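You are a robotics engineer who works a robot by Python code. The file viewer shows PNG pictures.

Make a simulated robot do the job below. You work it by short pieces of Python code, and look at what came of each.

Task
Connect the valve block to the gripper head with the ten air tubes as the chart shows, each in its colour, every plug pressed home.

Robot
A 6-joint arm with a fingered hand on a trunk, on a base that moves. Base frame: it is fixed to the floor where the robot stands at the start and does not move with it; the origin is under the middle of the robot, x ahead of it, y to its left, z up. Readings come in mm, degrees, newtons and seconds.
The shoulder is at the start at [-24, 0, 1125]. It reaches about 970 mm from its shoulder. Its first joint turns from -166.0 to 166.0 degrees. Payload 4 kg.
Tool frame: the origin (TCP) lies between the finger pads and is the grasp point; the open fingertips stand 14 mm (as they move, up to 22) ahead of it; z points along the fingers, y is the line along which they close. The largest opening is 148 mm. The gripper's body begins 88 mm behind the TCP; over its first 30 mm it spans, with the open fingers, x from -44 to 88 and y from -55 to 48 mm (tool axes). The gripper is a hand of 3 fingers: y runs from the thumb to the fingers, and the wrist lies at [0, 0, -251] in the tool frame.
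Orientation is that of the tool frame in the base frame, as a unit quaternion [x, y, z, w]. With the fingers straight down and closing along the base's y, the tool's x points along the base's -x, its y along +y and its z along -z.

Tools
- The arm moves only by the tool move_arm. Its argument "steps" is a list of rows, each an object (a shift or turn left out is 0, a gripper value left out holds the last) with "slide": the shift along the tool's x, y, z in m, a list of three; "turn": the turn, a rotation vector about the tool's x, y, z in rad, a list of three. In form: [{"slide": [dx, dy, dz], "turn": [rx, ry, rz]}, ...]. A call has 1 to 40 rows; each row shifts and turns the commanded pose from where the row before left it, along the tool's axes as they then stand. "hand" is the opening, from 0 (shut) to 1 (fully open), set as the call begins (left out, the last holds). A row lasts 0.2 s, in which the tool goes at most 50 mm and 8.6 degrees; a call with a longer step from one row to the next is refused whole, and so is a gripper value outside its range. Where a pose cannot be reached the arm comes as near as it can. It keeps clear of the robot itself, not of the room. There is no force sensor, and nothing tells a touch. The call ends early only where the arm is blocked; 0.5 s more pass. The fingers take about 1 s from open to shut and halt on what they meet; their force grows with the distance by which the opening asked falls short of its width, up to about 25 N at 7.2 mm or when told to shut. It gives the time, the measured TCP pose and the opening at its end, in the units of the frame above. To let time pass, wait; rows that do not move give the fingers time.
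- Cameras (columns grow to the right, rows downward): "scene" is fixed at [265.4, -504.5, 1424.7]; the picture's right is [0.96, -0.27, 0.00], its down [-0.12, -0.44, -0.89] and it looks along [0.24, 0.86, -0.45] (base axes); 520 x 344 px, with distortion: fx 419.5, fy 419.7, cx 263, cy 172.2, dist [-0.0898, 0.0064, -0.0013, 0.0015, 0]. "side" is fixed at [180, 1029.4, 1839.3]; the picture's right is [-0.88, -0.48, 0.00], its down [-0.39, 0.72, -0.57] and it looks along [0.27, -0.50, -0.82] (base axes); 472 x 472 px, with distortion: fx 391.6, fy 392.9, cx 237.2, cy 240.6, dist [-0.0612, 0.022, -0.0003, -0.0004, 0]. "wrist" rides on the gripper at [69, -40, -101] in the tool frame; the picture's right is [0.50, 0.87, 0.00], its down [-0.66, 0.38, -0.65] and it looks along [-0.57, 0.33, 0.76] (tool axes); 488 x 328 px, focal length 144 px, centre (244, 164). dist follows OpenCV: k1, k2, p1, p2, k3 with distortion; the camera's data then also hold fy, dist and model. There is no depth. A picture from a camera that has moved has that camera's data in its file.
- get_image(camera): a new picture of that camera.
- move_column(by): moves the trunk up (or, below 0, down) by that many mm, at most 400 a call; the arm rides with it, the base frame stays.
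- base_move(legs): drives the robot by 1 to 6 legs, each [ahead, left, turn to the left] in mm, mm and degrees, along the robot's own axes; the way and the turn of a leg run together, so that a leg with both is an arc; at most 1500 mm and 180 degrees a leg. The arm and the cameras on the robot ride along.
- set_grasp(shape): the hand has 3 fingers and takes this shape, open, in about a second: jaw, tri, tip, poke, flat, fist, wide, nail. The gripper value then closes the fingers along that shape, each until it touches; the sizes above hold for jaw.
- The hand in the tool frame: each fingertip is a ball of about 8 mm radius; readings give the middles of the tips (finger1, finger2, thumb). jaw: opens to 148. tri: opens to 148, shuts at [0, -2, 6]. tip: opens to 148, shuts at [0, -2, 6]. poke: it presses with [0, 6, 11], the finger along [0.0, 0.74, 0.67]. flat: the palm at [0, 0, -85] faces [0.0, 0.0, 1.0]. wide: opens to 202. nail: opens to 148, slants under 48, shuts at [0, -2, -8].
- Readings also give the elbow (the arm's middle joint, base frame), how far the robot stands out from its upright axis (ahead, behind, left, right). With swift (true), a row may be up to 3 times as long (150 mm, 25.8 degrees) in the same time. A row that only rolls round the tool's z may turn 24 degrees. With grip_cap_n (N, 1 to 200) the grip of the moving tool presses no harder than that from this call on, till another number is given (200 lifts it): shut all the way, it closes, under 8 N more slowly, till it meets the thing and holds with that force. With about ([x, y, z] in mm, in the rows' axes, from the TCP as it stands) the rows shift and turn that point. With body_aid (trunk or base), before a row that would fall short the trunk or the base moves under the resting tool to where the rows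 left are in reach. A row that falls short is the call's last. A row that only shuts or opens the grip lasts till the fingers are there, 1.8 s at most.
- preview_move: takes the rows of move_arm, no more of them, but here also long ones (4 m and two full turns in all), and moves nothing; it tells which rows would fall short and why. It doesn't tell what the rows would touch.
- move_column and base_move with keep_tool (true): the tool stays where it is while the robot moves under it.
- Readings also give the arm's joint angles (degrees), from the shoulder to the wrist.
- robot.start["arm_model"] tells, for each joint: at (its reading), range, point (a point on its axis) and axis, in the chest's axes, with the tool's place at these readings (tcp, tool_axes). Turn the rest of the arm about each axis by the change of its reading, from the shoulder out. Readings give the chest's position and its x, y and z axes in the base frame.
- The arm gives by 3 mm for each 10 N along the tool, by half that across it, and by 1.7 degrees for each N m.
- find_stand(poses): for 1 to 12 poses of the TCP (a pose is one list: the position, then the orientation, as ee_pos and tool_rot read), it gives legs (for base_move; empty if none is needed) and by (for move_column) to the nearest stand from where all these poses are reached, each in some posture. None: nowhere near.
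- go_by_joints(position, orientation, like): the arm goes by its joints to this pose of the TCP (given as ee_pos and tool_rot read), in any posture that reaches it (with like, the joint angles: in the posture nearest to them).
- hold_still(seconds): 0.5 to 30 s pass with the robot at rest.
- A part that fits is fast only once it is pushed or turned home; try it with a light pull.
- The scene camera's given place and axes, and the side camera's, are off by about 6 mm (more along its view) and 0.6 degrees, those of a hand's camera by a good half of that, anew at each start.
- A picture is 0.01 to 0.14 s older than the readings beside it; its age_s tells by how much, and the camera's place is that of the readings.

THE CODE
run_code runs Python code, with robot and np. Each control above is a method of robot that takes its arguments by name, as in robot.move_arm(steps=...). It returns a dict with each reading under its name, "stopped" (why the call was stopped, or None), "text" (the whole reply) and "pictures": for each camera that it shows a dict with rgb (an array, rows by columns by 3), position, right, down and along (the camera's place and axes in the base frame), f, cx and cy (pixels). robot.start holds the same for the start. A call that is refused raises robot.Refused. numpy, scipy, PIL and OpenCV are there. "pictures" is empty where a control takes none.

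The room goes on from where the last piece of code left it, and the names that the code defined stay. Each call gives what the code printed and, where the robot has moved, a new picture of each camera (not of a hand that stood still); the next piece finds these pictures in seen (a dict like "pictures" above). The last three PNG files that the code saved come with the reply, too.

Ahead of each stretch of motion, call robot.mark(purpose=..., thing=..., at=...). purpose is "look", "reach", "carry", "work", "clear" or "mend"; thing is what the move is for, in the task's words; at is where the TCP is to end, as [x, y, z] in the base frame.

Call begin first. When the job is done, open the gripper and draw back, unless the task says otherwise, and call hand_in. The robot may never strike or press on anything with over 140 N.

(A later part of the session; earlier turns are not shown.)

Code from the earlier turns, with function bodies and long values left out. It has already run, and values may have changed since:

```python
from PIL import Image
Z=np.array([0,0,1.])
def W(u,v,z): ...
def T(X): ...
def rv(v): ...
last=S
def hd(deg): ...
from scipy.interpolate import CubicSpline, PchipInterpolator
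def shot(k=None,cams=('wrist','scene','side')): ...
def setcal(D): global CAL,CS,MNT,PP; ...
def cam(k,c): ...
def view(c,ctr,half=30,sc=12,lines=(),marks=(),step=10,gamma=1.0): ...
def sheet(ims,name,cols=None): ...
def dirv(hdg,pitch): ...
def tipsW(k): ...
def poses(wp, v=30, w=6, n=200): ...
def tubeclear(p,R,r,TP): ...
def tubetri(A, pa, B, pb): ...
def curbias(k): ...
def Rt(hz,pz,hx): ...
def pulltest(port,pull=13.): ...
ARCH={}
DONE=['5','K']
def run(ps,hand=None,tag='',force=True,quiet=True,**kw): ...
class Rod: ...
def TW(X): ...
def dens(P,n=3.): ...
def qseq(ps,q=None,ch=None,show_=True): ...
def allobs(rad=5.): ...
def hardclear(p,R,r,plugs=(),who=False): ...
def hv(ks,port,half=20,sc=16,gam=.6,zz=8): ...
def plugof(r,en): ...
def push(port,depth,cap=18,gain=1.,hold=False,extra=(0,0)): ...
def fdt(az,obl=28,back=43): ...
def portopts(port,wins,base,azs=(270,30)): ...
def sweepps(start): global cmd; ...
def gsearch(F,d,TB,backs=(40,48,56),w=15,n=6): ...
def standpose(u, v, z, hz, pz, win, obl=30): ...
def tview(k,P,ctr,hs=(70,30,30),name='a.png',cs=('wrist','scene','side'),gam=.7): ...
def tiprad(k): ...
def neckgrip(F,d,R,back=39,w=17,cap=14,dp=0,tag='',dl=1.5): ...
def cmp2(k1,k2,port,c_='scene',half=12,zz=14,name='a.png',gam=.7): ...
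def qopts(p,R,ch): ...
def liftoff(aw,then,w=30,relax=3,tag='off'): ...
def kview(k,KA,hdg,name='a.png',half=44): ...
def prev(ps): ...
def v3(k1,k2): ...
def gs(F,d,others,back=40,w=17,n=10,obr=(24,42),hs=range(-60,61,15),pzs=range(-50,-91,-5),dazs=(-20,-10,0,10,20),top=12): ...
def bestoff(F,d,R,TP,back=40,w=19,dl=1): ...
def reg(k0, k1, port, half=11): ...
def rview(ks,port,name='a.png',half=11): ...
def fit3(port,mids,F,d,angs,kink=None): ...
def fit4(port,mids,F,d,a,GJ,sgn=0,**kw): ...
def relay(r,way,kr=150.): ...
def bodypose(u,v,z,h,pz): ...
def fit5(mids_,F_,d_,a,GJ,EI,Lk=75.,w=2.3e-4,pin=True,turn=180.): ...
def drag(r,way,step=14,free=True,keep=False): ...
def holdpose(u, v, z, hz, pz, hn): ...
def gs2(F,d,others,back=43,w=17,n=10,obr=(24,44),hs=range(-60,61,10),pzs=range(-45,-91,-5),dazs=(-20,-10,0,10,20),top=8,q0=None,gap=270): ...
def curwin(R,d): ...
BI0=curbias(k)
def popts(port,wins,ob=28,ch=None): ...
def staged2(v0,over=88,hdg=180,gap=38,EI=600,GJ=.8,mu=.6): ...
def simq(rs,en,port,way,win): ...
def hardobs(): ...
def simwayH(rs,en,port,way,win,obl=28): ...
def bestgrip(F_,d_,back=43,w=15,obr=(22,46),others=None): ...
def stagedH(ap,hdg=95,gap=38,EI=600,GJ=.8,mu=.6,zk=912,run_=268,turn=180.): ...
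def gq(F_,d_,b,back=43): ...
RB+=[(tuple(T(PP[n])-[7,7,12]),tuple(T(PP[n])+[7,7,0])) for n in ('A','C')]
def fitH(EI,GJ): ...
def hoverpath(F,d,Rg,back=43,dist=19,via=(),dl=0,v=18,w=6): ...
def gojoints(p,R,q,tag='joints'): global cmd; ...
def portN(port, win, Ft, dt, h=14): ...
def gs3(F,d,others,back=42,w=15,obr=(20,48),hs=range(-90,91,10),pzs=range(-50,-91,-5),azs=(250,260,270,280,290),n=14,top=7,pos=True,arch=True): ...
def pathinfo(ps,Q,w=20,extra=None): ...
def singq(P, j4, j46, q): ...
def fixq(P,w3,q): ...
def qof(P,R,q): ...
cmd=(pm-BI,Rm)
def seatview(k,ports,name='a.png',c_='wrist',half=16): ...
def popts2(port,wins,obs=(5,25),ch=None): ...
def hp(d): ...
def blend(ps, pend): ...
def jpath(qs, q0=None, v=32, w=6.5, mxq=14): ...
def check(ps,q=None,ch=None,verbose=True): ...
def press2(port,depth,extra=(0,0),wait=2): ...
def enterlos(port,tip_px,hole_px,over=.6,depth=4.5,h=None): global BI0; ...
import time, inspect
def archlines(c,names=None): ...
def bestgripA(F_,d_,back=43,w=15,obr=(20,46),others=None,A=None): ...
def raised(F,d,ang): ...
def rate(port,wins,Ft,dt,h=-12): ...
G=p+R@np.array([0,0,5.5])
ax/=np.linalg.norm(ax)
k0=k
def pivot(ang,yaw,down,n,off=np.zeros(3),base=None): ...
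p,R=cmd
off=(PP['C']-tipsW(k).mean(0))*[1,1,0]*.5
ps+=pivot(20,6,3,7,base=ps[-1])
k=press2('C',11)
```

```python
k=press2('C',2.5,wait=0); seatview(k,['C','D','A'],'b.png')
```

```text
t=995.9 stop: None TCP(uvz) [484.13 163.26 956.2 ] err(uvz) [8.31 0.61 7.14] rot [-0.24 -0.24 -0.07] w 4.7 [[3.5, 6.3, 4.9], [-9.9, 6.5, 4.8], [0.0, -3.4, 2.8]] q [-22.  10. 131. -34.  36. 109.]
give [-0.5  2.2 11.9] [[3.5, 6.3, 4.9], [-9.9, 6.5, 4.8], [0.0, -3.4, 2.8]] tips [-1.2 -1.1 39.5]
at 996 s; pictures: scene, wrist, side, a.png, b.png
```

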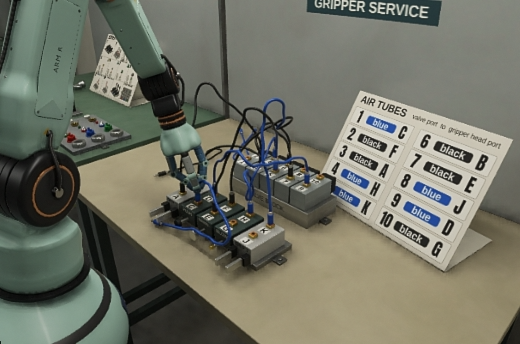

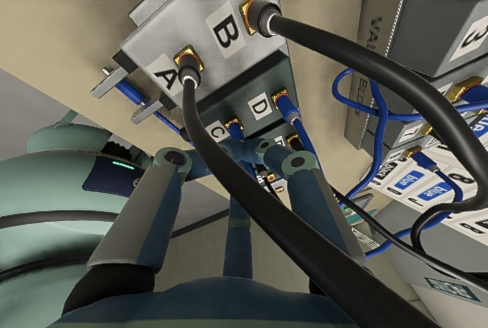

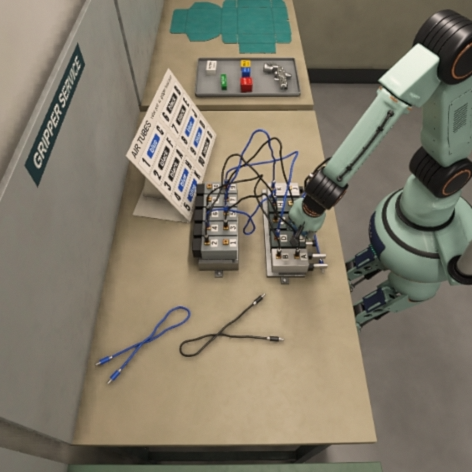

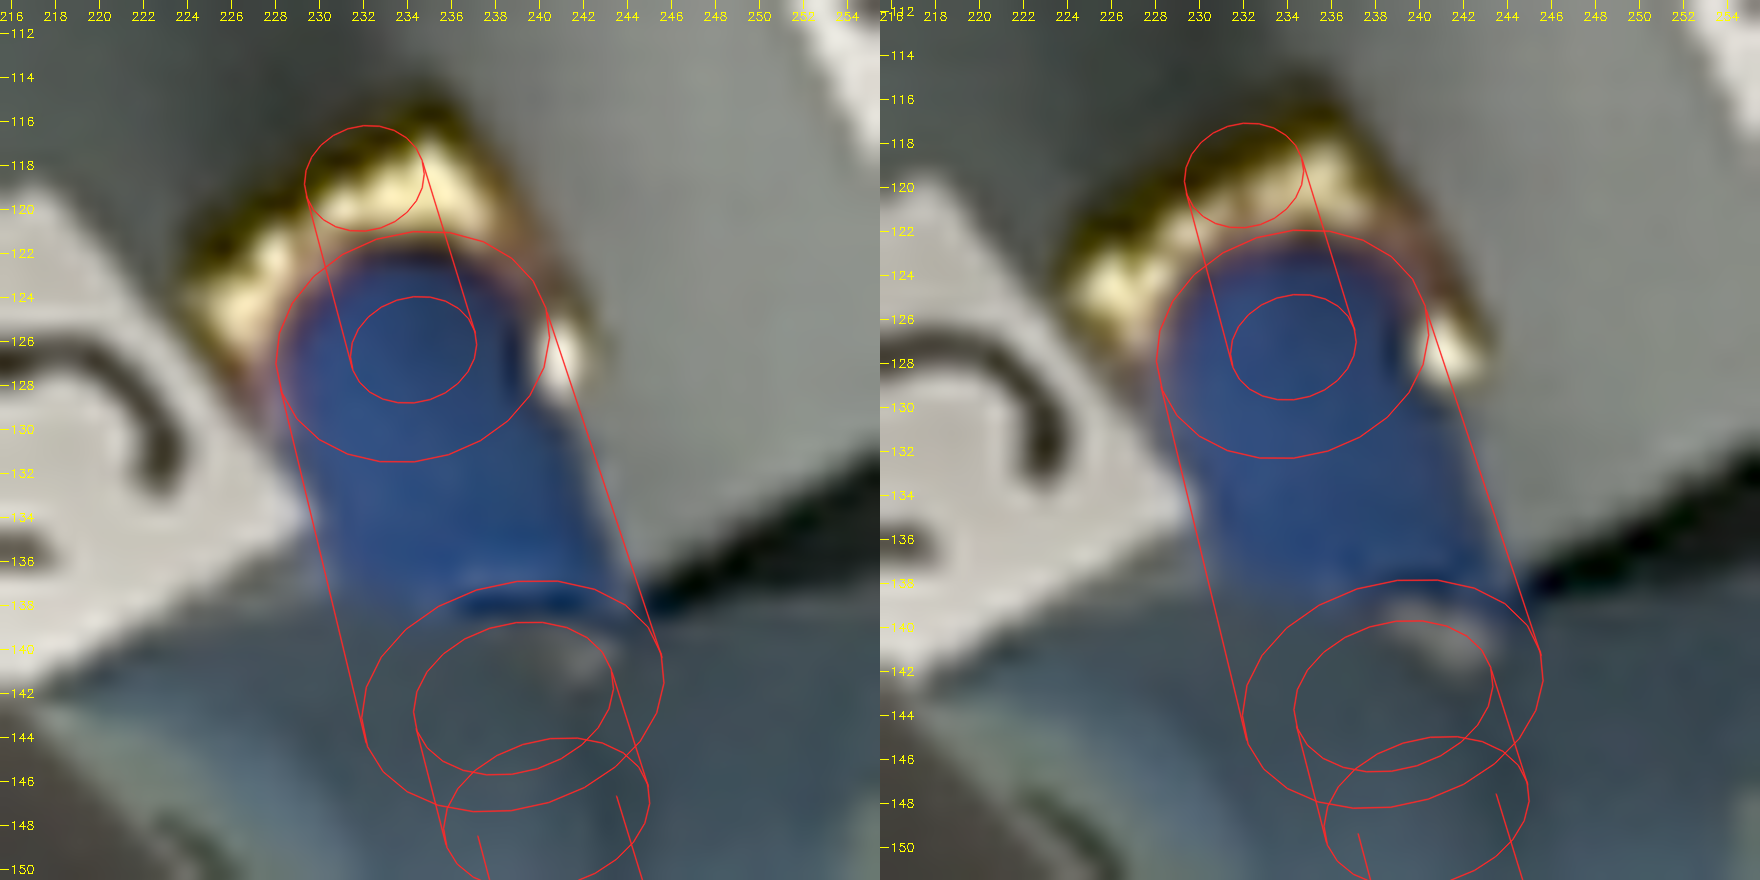

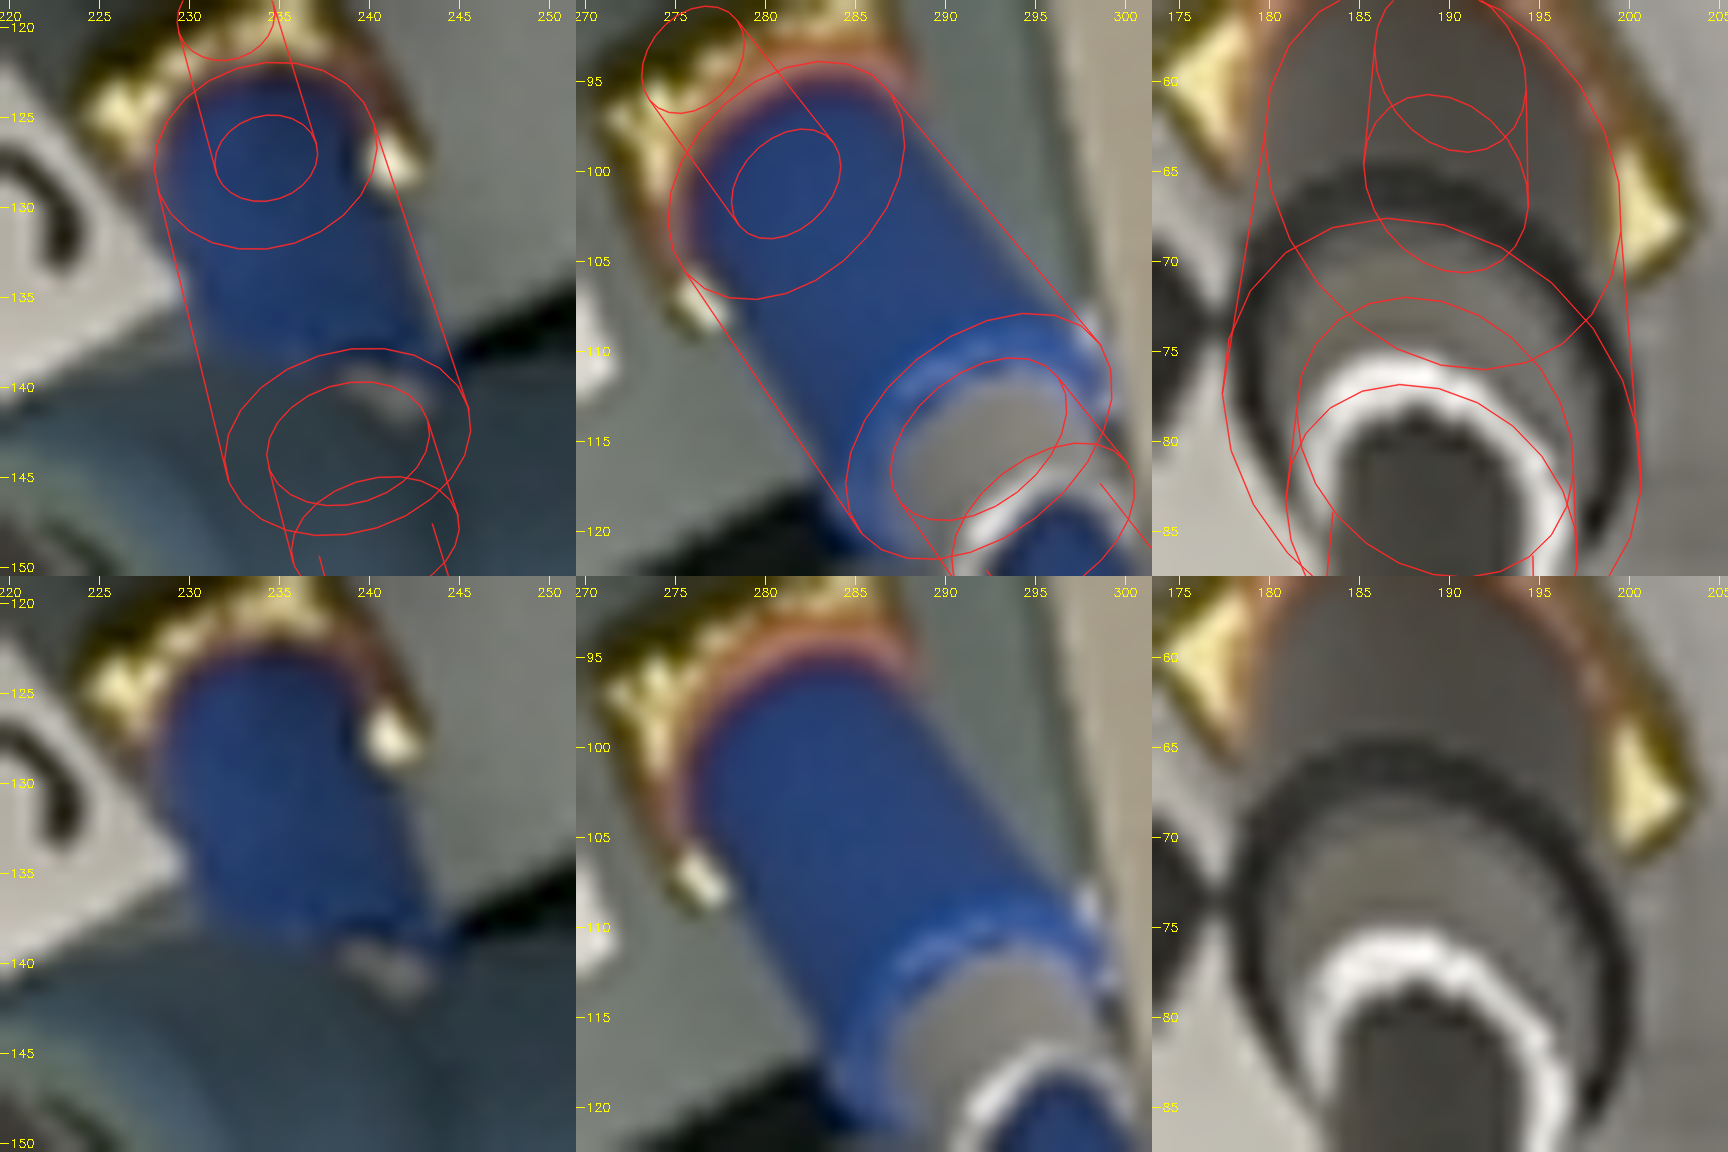

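```python
k0=k; k=pulltest('C',18); print(last['fingertips'],'tips',(T(tipsW(k).mean(0))-T(PP['C'])).round(1)); hv([k0,k],'C',sc=22)
```

```text
t=997.1 stop: None TCP(uvz) [485.22 161.73 963.  ] err(uvz) [ 9.4  -0.92 -4.06] rot [-0.02 -0.01 -0.09] w 3.6 [[3.7, 5.1, 4.7], [-10.2, 4.6, 6.1], [0.3, -4.7, 4.2]] q [-22.   9. 131. -32.  37. 107.]
pull give [-0.5  0.9  0.4]
[[3.7, 5.1, 4.7], [-10.2, 4.6, 6.1], [0.3, -4.7, 4.2]] tips [-1.8 -1.4 44.7]
at 997 s; pictures: scene, wrist, side, a.png
```

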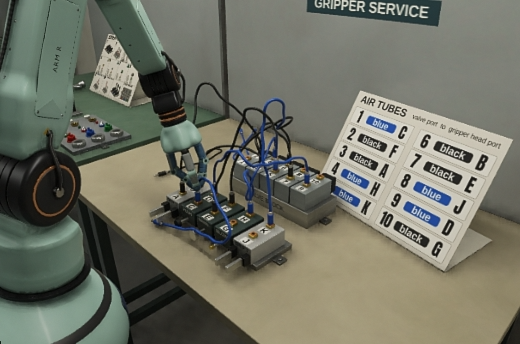

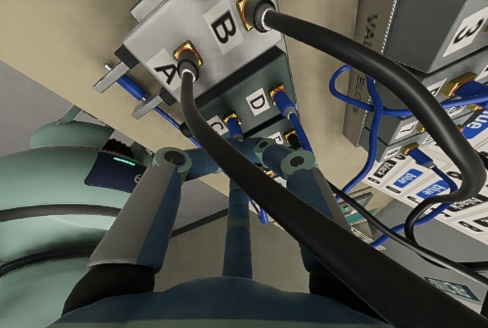

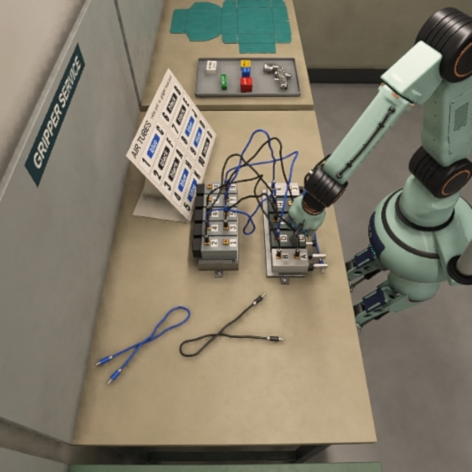

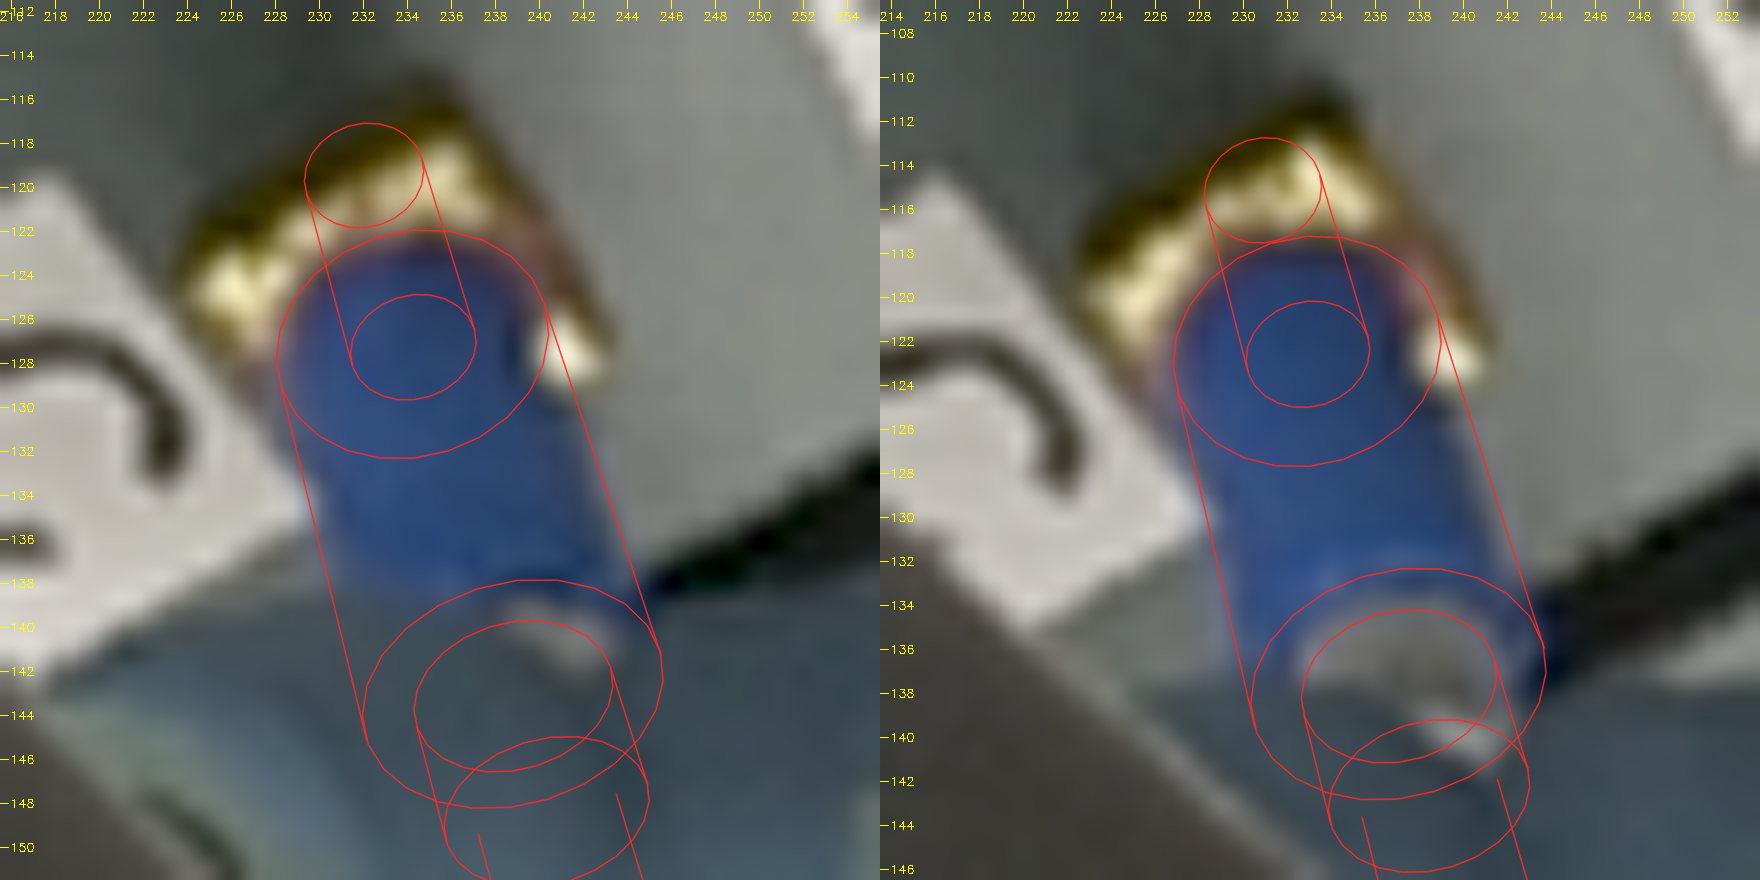

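```python
k0=k; p,R=cmd; k=run([(p+Z*1.8,R),(p+Z*3.5,R)],tag='pullC'); print('give',T(curbias(k)-BI0).round(1),'tips',(T(tipsW(k).mean(0))-T(PP['C'])).round(1)); hv([k0,k],'C',sc=22)
cs,cd,cw=cam(k,'scene'),cam(k,'side'),cam(k,'wrist')
sheet([view(cs,(195,210),55,8,step=10),view(cd,(305,225),55,8,step=10)],'b.png',2)
```

```text
t=997.8 stop: None TCP(uvz) [485.55 162.12 964.2 ] err(uvz) [ 9.73 -0.54 -6.36] rot [-0.02 -0.01 -0.09] w 3.2 [[4.5, 5.2, 5.1], [-9.9, 3.8, 6.6], [0.3, -4.7, 4.2]] q [-22.   9. 131. -32.  38. 107.]
give [ 0.2  0.8 -1.9] tips [-0.9 -1.2 45.6]
at 998 s; pictures: scene, wrist, side, a.png, b.png
```

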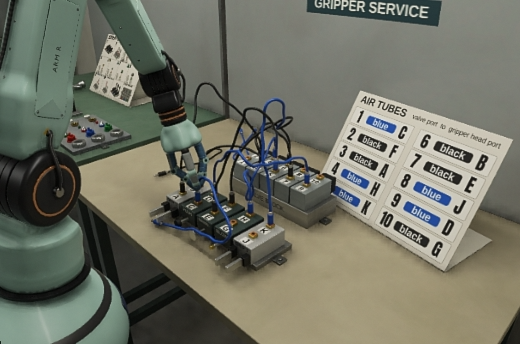

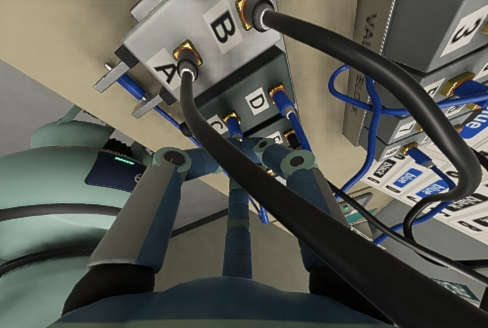

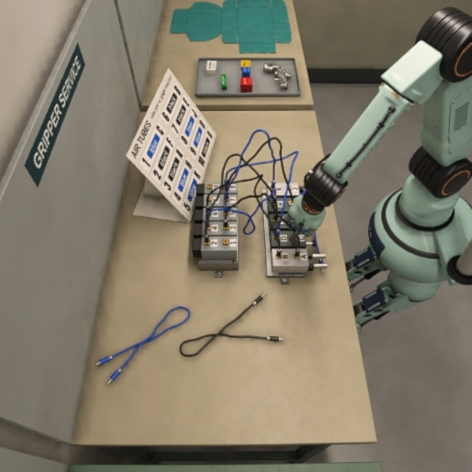

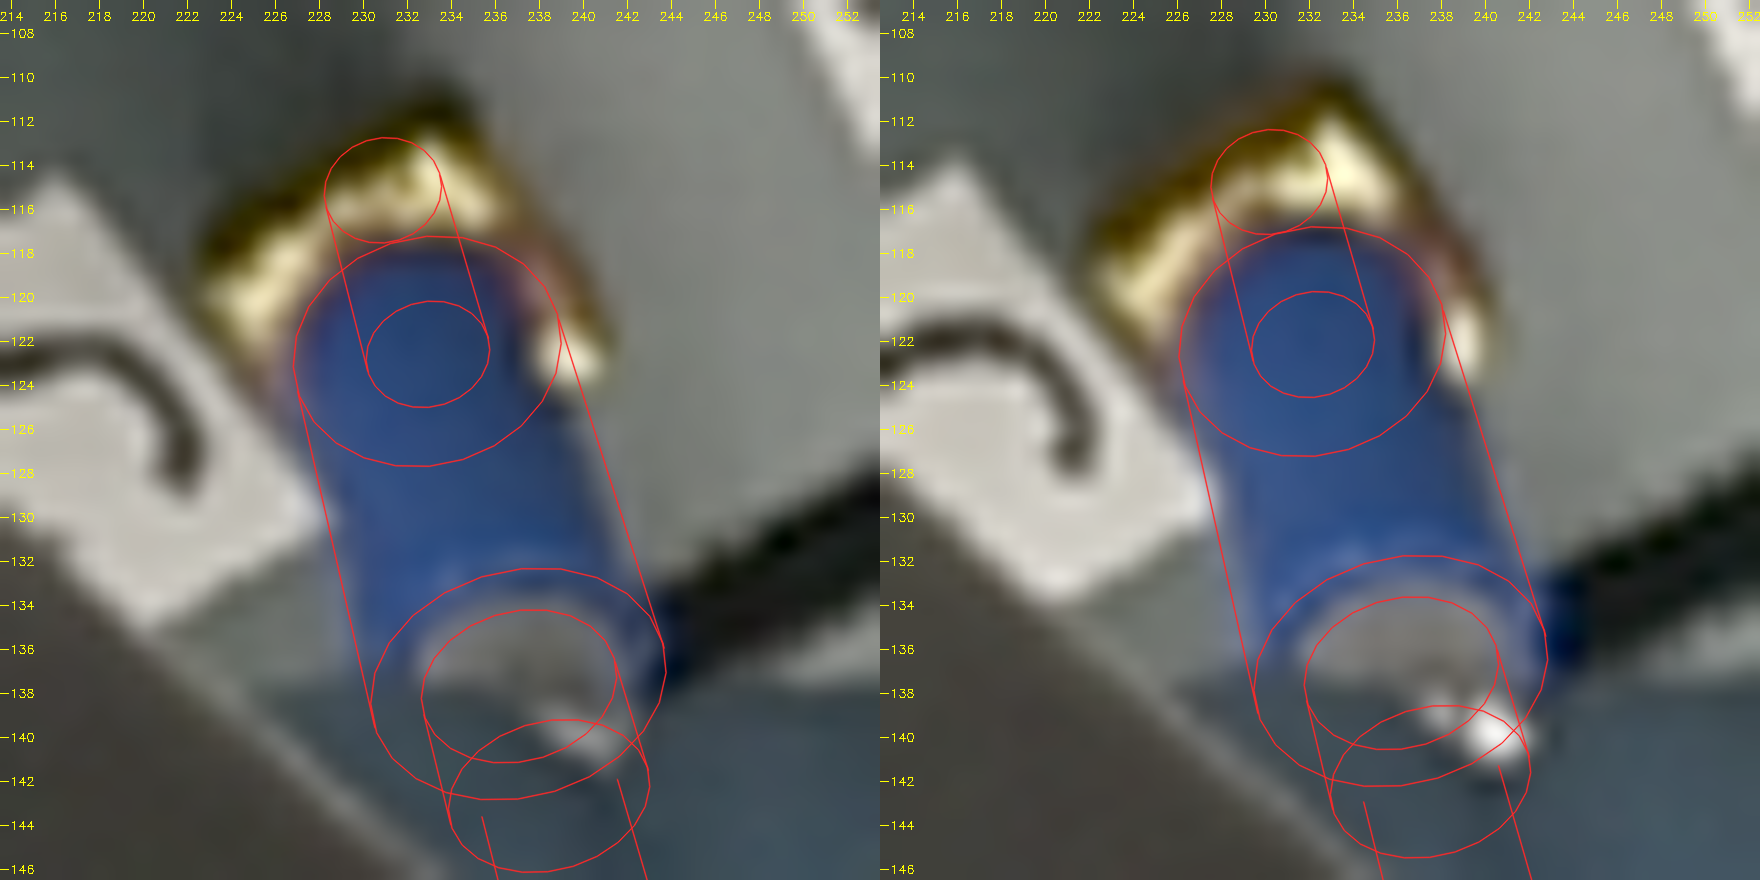

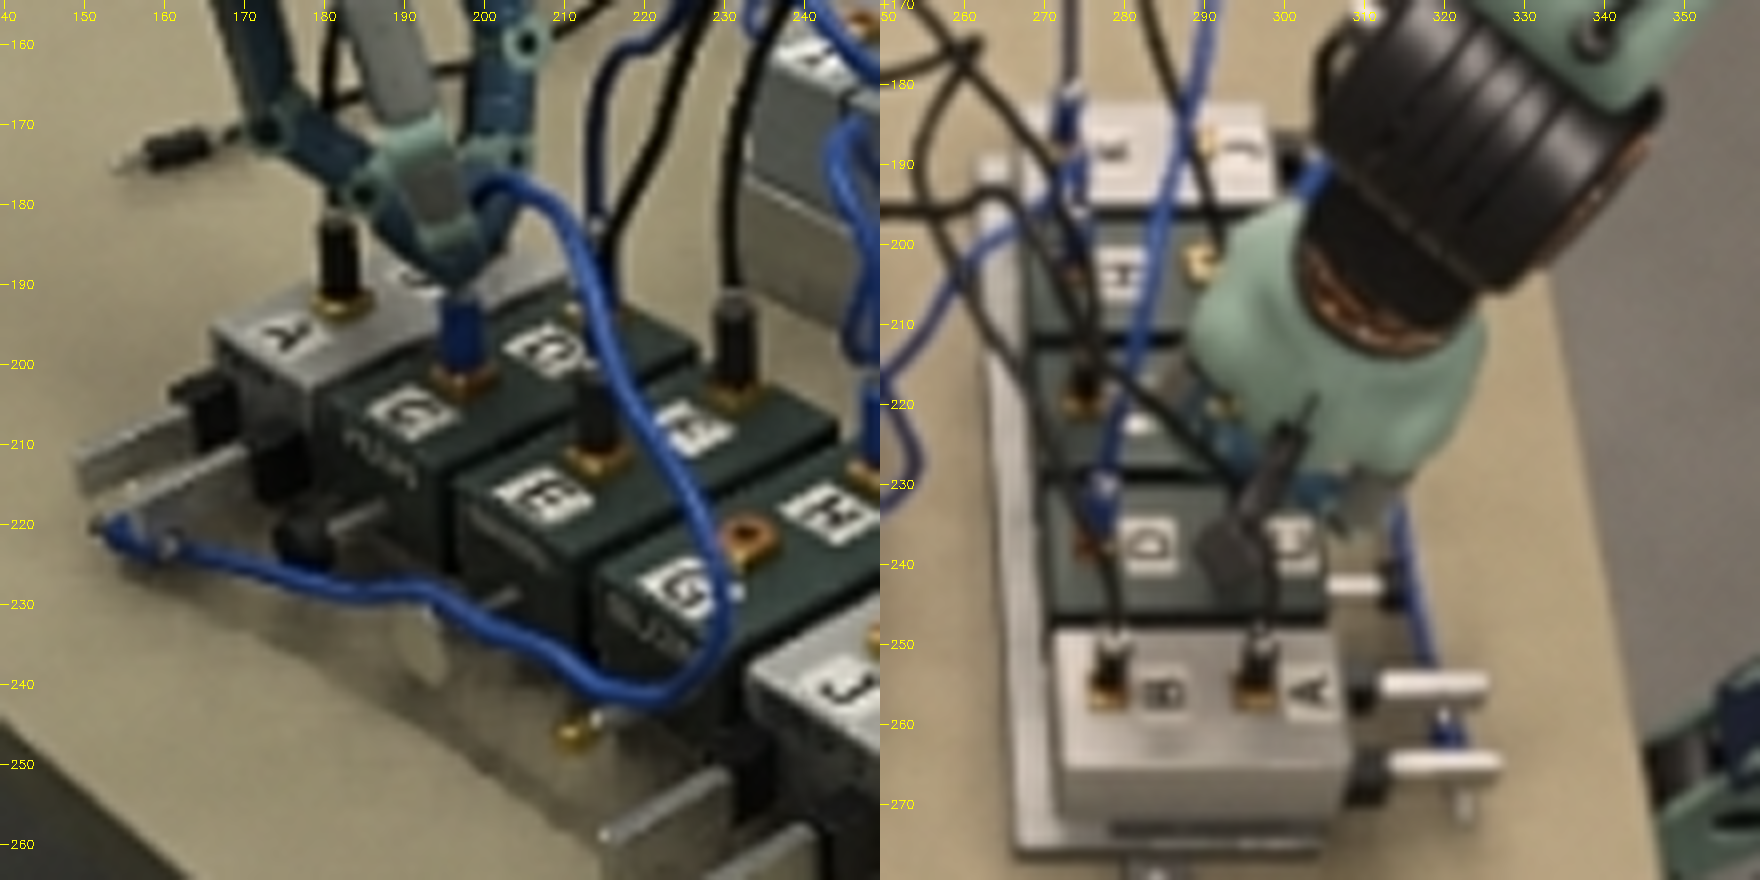

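```python
DONE.append('C'); BI=BI0.copy(); p,R=cmd
robot.mark(purpose='clear',thing='blue air tube (1-C)',at=W(405,190,1020).round().tolist())
k=run([(p-Z*2.5,R)]*3,hand=25/148,tag='openC'); p,R=cmd
way=[(p+hd(122)*14+Z*8,R),(p+hd(128)*34+Z*22,R),(W(435,195,1010)-BI,rv(Z*np.radians(-4))@R),(W(410,175,1025)-BI,Rt(270,-76,10))]
ps=poses(way,v=16,w=5); Q=qseq(ps); pathinfo(ps,Q,w=25)
k=run(ps,tag='awayC'); time.sleep(1); shot(k)
cs,cd,cw=cam(k,'scene'),cam(k,'side'),cam(k,'wrist')
sheet([view(cs,(195,210),55,8,step=10),view(cd,(305,225),55,8,step=10)],'b.png',2)
Image.fromarray(cw.rgb).resize((1464,984),Image.LANCZOS).save('a.png')
```

```text
t=998.7 stop: None TCP(uvz) [485.12 163.39 964.3 ] err(uvz) [ 9.3   0.74 -3.76] rot [-0.02 -0.01 -0.09] w 25.8 [[18.1, 10.5, 5.8], [-17.2, 11.1, 6.1], [0.2, -21.6, 6.0]] q [-22.   9. 131. -32.  37. 107.]
j3 [133, 133, 133, 133, 134, 134, 135, 135, 135, 136, 136]
j4 [-32, -31, -30, -29, -28, -27, -25, -23, -22, -21, -20]
j5 [38, 40, 42, 44, 46, 48, 50, 51, 52, 52, 52]
j6 [107, 108, 109, 110, 112, 114, 117, 119, 121, 122, 123]
rows 11 hard [12, 19, 30, 41, 52, 63, 73, 77, 80, 82, 82]
tubes [12, 11, 5, 5, 13, 26, 40, 50, 58, 53, 52]
tcp [[482, 167, 967], [467, 186, 983], [445, 194, 1002], [423, 192, 1018], [413, 181, 1024], [410, 175, 1025]]
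t=1001.6 stop: None TCP(uvz) [ 409.6   176.76 1025.7 ] err(uvz) [ 8.78  0.35 -4.14] rot [ 0.03  0.   -0.35] w 25.8 [[18.1, 10.5, 5.8], [-17.2, 11.1, 6.1], [0.2, -21.6, 6.0]] q [-28.  -4. 135. -20.  51. 122.]
at 1002 s; pictures: scene, wrist, side, b.png, a.png
```

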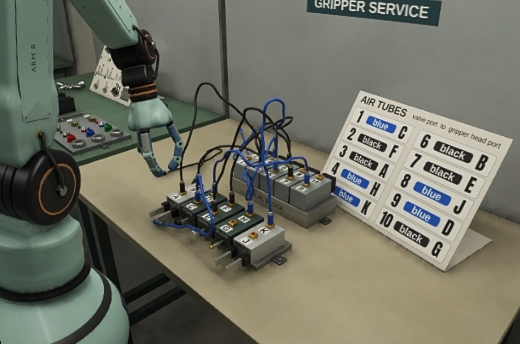

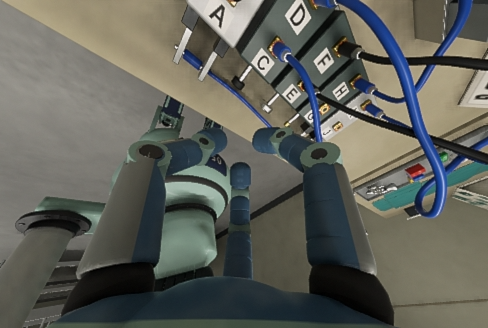

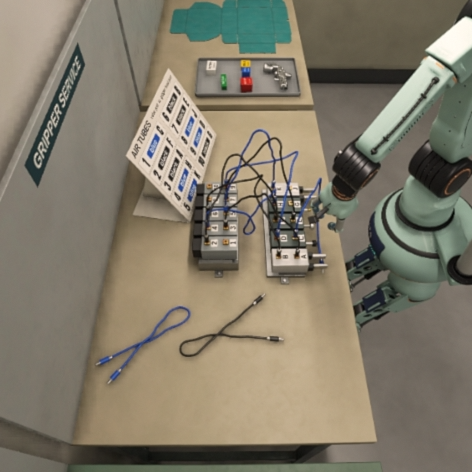

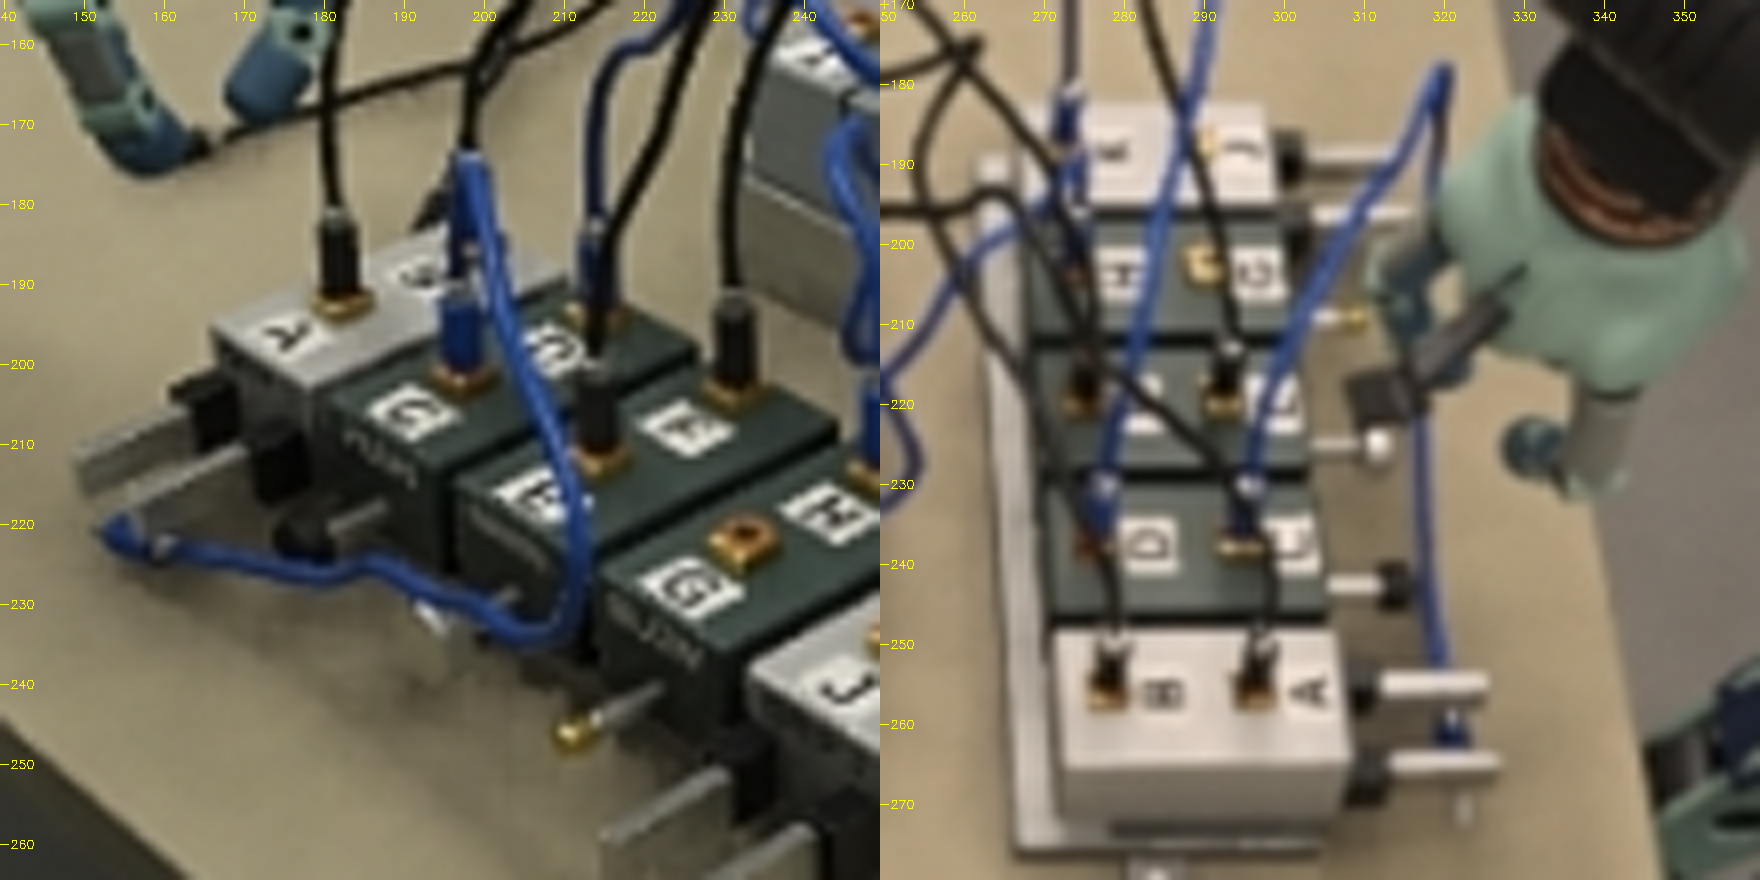

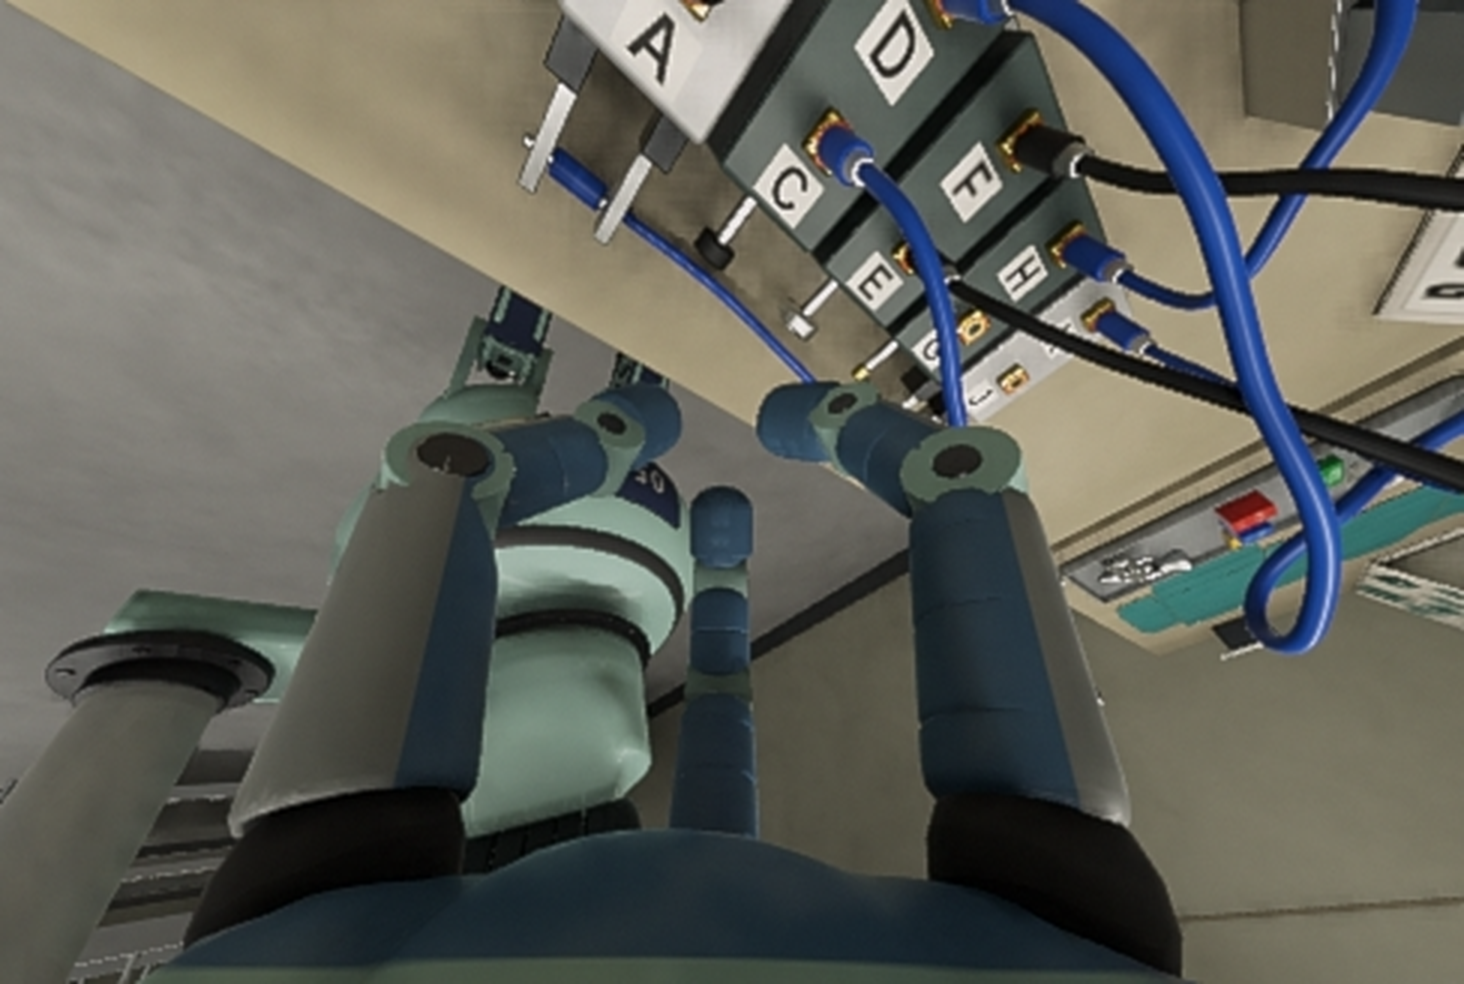

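```python
legS=[(322,268),(321,263),(319.5,252),(317.5,240),(317,225),(317.5,210),(319,195),(320,180)]
legC=[(152,221),(160,223),(170,224.5),(180,226.5),(186,225),(192,228),(199,231),(206,234),(211,229)]
pw=[(185,54),(200,66),(208,73),(222,81),(235,91),(250,107),(260,117),(269,126)]
Xa=tubetri(cw,pw,cd,legS); print(); Xb=tubetri(cw,pw,cs,legC); print()
tubetri(cs,legC[3:],cd,legS); print()
tubetri(cs,[(211,229),(211.5,219),(208,207),(203,194),(199,178)],cd,[(320,178),(314,188),(308,197),(302,207),(298,216),(296,228)]);
tubetri(cw,[(296,62),(305,75),(312,92),(317,115),(318,138)],cd,[(320,178),(314,188),(308,197),(302,207),(298,216),(296,228)]);
```

```text
(185, 54) [406. 235. 861.] 0.0
(200, 66) [392. 206. 809.] 0.1
(208, 73) [ 444.  227. 1011.] 0.0
(222, 81) [431. 202. 955.] 0.2
(235, 91) [418. 166. 902.] 0.4
(250, 107) [418. 142. 919.] 0.0
(260, 117) [416. 121. 924.] 0.0
(269, 126) [405.  73. 895.] 0.0

(185, 54) [404. 235. 855.] 0.1
(200, 66) [405. 213. 861.] 0.1
(208, 73) [406. 200. 865.] 0.2
(222, 81) [410. 179. 871.] 0.1
(235, 91) [412. 157. 878.] 0.0
(250, 107) [410. 126. 890.] 0.2
(260, 117) [410. 107. 903.] 0.1
(269, 126) [409.  85. 909.] 0.0

(180, 226.5) [411. 130. 888.] 0.1
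(186, 225) [411. 103. 905.] 0.2
(192, 228) [408.  76. 912.] 0.1
(199, 231) [403.  43. 923.] 0.1
(206, 234) [397.  11. 934.] 0.1
(211, 229) [397.  -8. 956.] 0.0

(211, 229) [468.  90. 873.] 0.0
(211.5, 219) [467.  84. 904.] 0.1
(208, 207) [406.   9. 994.] 0.0
(203, 194) [478. 124. 948.] 0.0
(199, 178) [ 423.   56. 1035.] 0.0
(296, 62) [487. 161. 965.] 0.1
(305, 75) [485. 152. 976.] 0.0
(312, 92) [481. 136. 981.] 0.0
(317, 115) [471. 119. 992.] 0.0
(318, 138) [ 458.   98. 1001.] 0.0
at 1002 s; pictures: none, as the robot has not moved
```

```python
cur=np.array([(403,251,853),(405,213,861),(406,200,865),(410,179,871),(412,157,878),(410,126,890),(410,105,903),(408,76,912),(403,43,923),(397,11,934),(396,-10,953),(402,-2,982),(415,22,997),(432,52,1004),(458,98,1001),(471,119,992),(482,140,984),(486,156,970),(486,160,945),(486,160,900)],float)
print(np.linalg.norm(np.diff(dens(cur,3),axis=0),axis=1).sum())
```

```text
578.8185503768594
at 1002 s; pictures: none, as the robot has not moved
```

```python
def mkrod(cur,n0,EI=400,GJ=.05,mu=.6,skip=()):
    r=Rod(EI=EI,mp=.068,w=2.3e-4,GJ=GJ,mu=mu,turn=180.); r.L=r.L.copy(); r.L[1:-1]*=.97
    r.setcurve(cur,np.array(n0,float)); r.obs=allobs(); r.hand=hardobs()
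    return r
RB0=list(RB); RB[3]=((406,205,872),(450,243,886)); RB[5]=((406,-52,872),(450,-12,886))
RB[6]=((419,88,871),(450,104,887)); RB[7]=((419,152,871),(450,168,887))
DONE.remove('C'); r=mkrod(cur,(0,0,1)); DONE.append('C')
Rp=r.R[-1]; z=Rp[:,2]; c=np.cross(z,-Z); m=np.linalg.norm(c); r.ends={1:(T(PP['C'])+[0,0,14],rv(c/max(m,1e-9)*np.arctan2(m,-z[2]))@Rp,5000.)}
for _ in range(25): r.relax(8)
print(r.X()[::2].round().astype(int).tolist()); rC=r
def pinmove(r,i,way,step=14,free=True):
    # way: (u,v,z,heading,pitch) of the pinched piece, which points toward the free plug (end 0)
    r=r.copy(); X=r.X(); c0=(X[i]+X[i+1])/2; e=X[i]-X[i+1]; L=np.linalg.norm(e); h0,p0=hp(TW(e/L))
    P=np.array([list(c0)+[h0,p0]]+[list(w) for w in way],float); t=np.r_[0,np.cumsum(np.linalg.norm(np.diff(P,axis=0),axis=1))]; Q=PchipInterpolator(t,P)(np.linspace(0,t[-1],int(t[-1]/step)+2))
    for q in list(Q)+[Q[-1]]*3:
        e=T(dirv(q[3],q[4]))*L/2
        def pinf(X,G_,K):
            G_[i]+=.05*(X[i]-q[:3]-e); G_[i+1]+=.05*(X[i+1]-q[:3]+e); K[i]+=.05*np.eye(3); K[i+1]+=.05*np.eye(3)
        r.relax(7,extra=pinf)
    Fh,dh=plugof(r,0)
    if free:
        for _ in range(26): r.relax(8)
    F_,d_=plugof(r,0); print(way[-1],'held',T(Fh).round(),hp(dh),'->',T(F_).round(),hp(d_),'kink',r.X()[14].round(),'step %.2f'%r.step); return r
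print(np.cumsum(r.L)[:10].round())
t0=time.time()
for way in [[(390,125,900,90,-20),(385,150,950,90,-15),(428,200,935,90,-10),(428,200,908,90,-10)],
            [(390,125,900,90,-20),(385,150,950,90,-15),(440,210,945,100,-10),(432,200,910,105,-10)],
            [(390,125,900,90,-20),(385,200,950,95,-15),(390,300,920,130,-10),(375,330,866,155,-5)],
            [(390,125,900,90,-20),(385,200,950,95,-15),(390,340,920,120,-10),(365,400,866,135,-5)],
            ]:
    r2=pinmove(rC,5,way); F_,d_=plugof(r2,0); print('    ',bestgripA(F_,d_),r2.X()[::2].round().astype(int).tolist())
print(time.time()-t0)
```

```text
[[400, 252, 854], [409, 189, 854], [415, 151, 855], [421, 114, 859], [428, 78, 865], [436, 42, 874], [444, 6, 883], [434, -19, 905], [427, 0, 934], [439, 30, 954], [451, 60, 974], [462, 93, 987], [475, 128, 987], [484, 155, 964], [486, 160, 900]]
[ 45.  64.  83. 102. 121. 140. 158. 177. 196. 215.]
(428, 200, 908, 90, -10) held [393. 255. 857.] (185, -35) -> [439. 280. 866.] (71, -26) kink [344.  39. 927.] step 0.00
     (np.float64(-0.8), 1.6, 'head', 99, 37, 42, 26, -48, 255) [[443, 291, 860], [424, 236, 888], [413, 202, 898], [401, 167, 903], [389, 131, 905], [377, 95, 907], [365, 60, 908], [344, 39, 927], [349, 56, 957], [376, 77, 974], [403, 97, 989], [433, 120, 997], [462, 142, 990], [483, 157, 964], [486, 160, 900]]
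(432, 200, 910, 105, -10) held [392. 256. 858.] (186, -40) -> [439. 280. 866.] (71, -26) kink [344.  39. 926.] step 0.01
     (np.float64(-0.7), 1.7, 'head', 99, 37, 42, 26, -48, 255) [[443, 292, 860], [424, 237, 888], [413, 202, 898], [401, 167, 903], [389, 131, 905], [377, 96, 907], [365, 60, 908], [344, 39, 926], [349, 57, 956], [376, 77, 974], [403, 98, 989], [432, 120, 997], [462, 142, 990], [483, 157, 964], [486, 160, 900]]
(375, 330, 866, 155, -5) held [399. 276. 853.] (282, 6) -> [372. 279. 854.] (91, -1) kink [378.  19. 898.] step 0.04
     (-99,) [[372, 293, 854], [373, 229, 854], [375, 191, 855], [378, 154, 857], [382, 116, 862], [387, 80, 869], [392, 43, 878], [378, 19, 898], [375, 37, 928], [394, 59, 951], [415, 82, 972], [438, 108, 987], [463, 135, 987], [483, 156, 964], [486, 160, 900]]
(365, 400, 866, 135, -5) held [386. 295. 854.] (293, 1) -> [383. 300. 854.] (177, -1) kink [641. 258. 896.] step 0.07
     (-99,) [[369, 301, 854], [433, 297, 854], [470, 294, 855], [507, 289, 859], [544, 285, 867], [580, 282, 878], [615, 280, 891], [641, 258, 896], [625, 232, 913], [601, 225, 941], [576, 213, 966], [547, 197, 984], [515, 178, 986], [490, 162, 964], [486, 160, 900]]
12.285228729248047
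at 1002 s; pictures: none, as the robot has not moved
```

```python
for EI in (550,750):
    DONE.remove('C'); r=mkrod(cur,(0,0,1),EI=EI); DONE.append('C')
    Rp=r.R[-1]; z=Rp[:,2]; c=np.cross(z,-Z); m=np.linalg.norm(c); r.ends={1:(T(PP['C'])+[0,0,14],rv(c/max(m,1e-9)*np.arctan2(m,-z[2]))@Rp,5000.)}
    for _ in range(25): r.relax(8)
    print(EI,r.X()[::2].round().astype(int).tolist())
    if EI==550: rC=r
t0=time.time()
pre=[(385,115,885,100,-12),(375,120,920,100,-12),(380,150,985,95,-10)]
for way in [pre+[(428,200,975,90,-10),(430,200,908,90,-10)],
            pre+[(440,210,975,100,-10),(432,205,910,105,-10)],
            pre+[(385,260,960,120,-10),(375,320,866,155,-5)],
            pre+[(385,320,960,120,-10),(365,400,866,135,-5)],
            ]:
    r2=pinmove(rC,4,way); F_,d_=plugof(r2,0); print('    ',bestgripA(F_,d_),r2.X()[::2].round().astype(int).tolist())
print(time.time()-t0)
```

```text
550 [[403, 251, 853], [407, 188, 856], [410, 150, 860], [413, 114, 869], [416, 78, 880], [420, 43, 893], [425, 8, 906], [412, -14, 930], [407, 8, 957], [423, 37, 974], [439, 68, 989], [456, 100, 997], [472, 133, 990], [484, 156, 964], [486, 160, 900]]
750 [[403, 251, 853], [398, 188, 864], [396, 152, 875], [394, 117, 889], [392, 84, 906], [390, 51, 924], [389, 17, 942], [374, 2, 969], [376, 28, 992], [400, 56, 1002], [423, 84, 1009], [447, 113, 1008], [469, 140, 994], [484, 157, 964], [486, 160, 900]]
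(430, 200, 908, 90, -10) held [450. 282. 861.] (77, -33) -> [458. 276. 862.] (56, -32) kink [307.  91. 979.] step 0.03
     (np.float64(-3.8), -2.6, 'head', 99, 18, 36, 56, -68, 255) [[464, 286, 854], [434, 241, 888], [414, 213, 904], [394, 185, 918], [373, 156, 931], [351, 128, 943], [329, 99, 953], [307, 91, 979], [324, 109, 1003], [359, 121, 1010], [394, 132, 1014], [430, 143, 1011], [462, 153, 994], [483, 159, 964], [486, 160, 900]]
(432, 205, 910, 105, -10) held [457. 286. 862.] (71, -33) -> [464. 287. 859.] (61, -25) kink [309.  96. 959.] step 0.03
     (-10.1, -8.9, 'rail', 99, 2, 33, 76, -56, 255) [[470, 298, 853], [442, 247, 881], [423, 218, 895], [403, 188, 907], [381, 160, 918], [358, 132, 928], [335, 103, 937], [309, 96, 959], [322, 114, 986], [356, 124, 998], [392, 134, 1007], [428, 144, 1008], [461, 153, 994], [483, 159, 964], [486, 160, 900]]
(375, 320, 866, 155, -5) held [362. 415. 854.] (95, -4) -> [364. 415. 854.] (84, -2) kink [306. 171. 921.] step 0.00
     (-99,) [[366, 429, 853], [358, 365, 855], [354, 328, 858], [348, 291, 864], [342, 255, 873], [334, 220, 885], [326, 185, 897], [306, 171, 921], [319, 182, 952], [351, 180, 971], [384, 176, 988], [420, 171, 997], [456, 165, 990], [482, 160, 964], [486, 160, 900]]
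(365, 400, 866, 135, -5) held [351. 495. 854.] (96, -4) -> [352. 494. 854.] (92, -2) kink [328. 245. 920.] step 0.00
     (-99,) [[352, 508, 853], [354, 444, 855], [355, 406, 858], [355, 369, 864], [353, 332, 872], [350, 296, 883], [345, 261, 895], [328, 245, 920], [342, 249, 951], [371, 235, 971], [400, 218, 988], [431, 198, 996], [461, 177, 990], [483, 162, 964], [486, 160, 900]]
11.758461236953735
at 1002 s; pictures: none, as the robot has not moved
```

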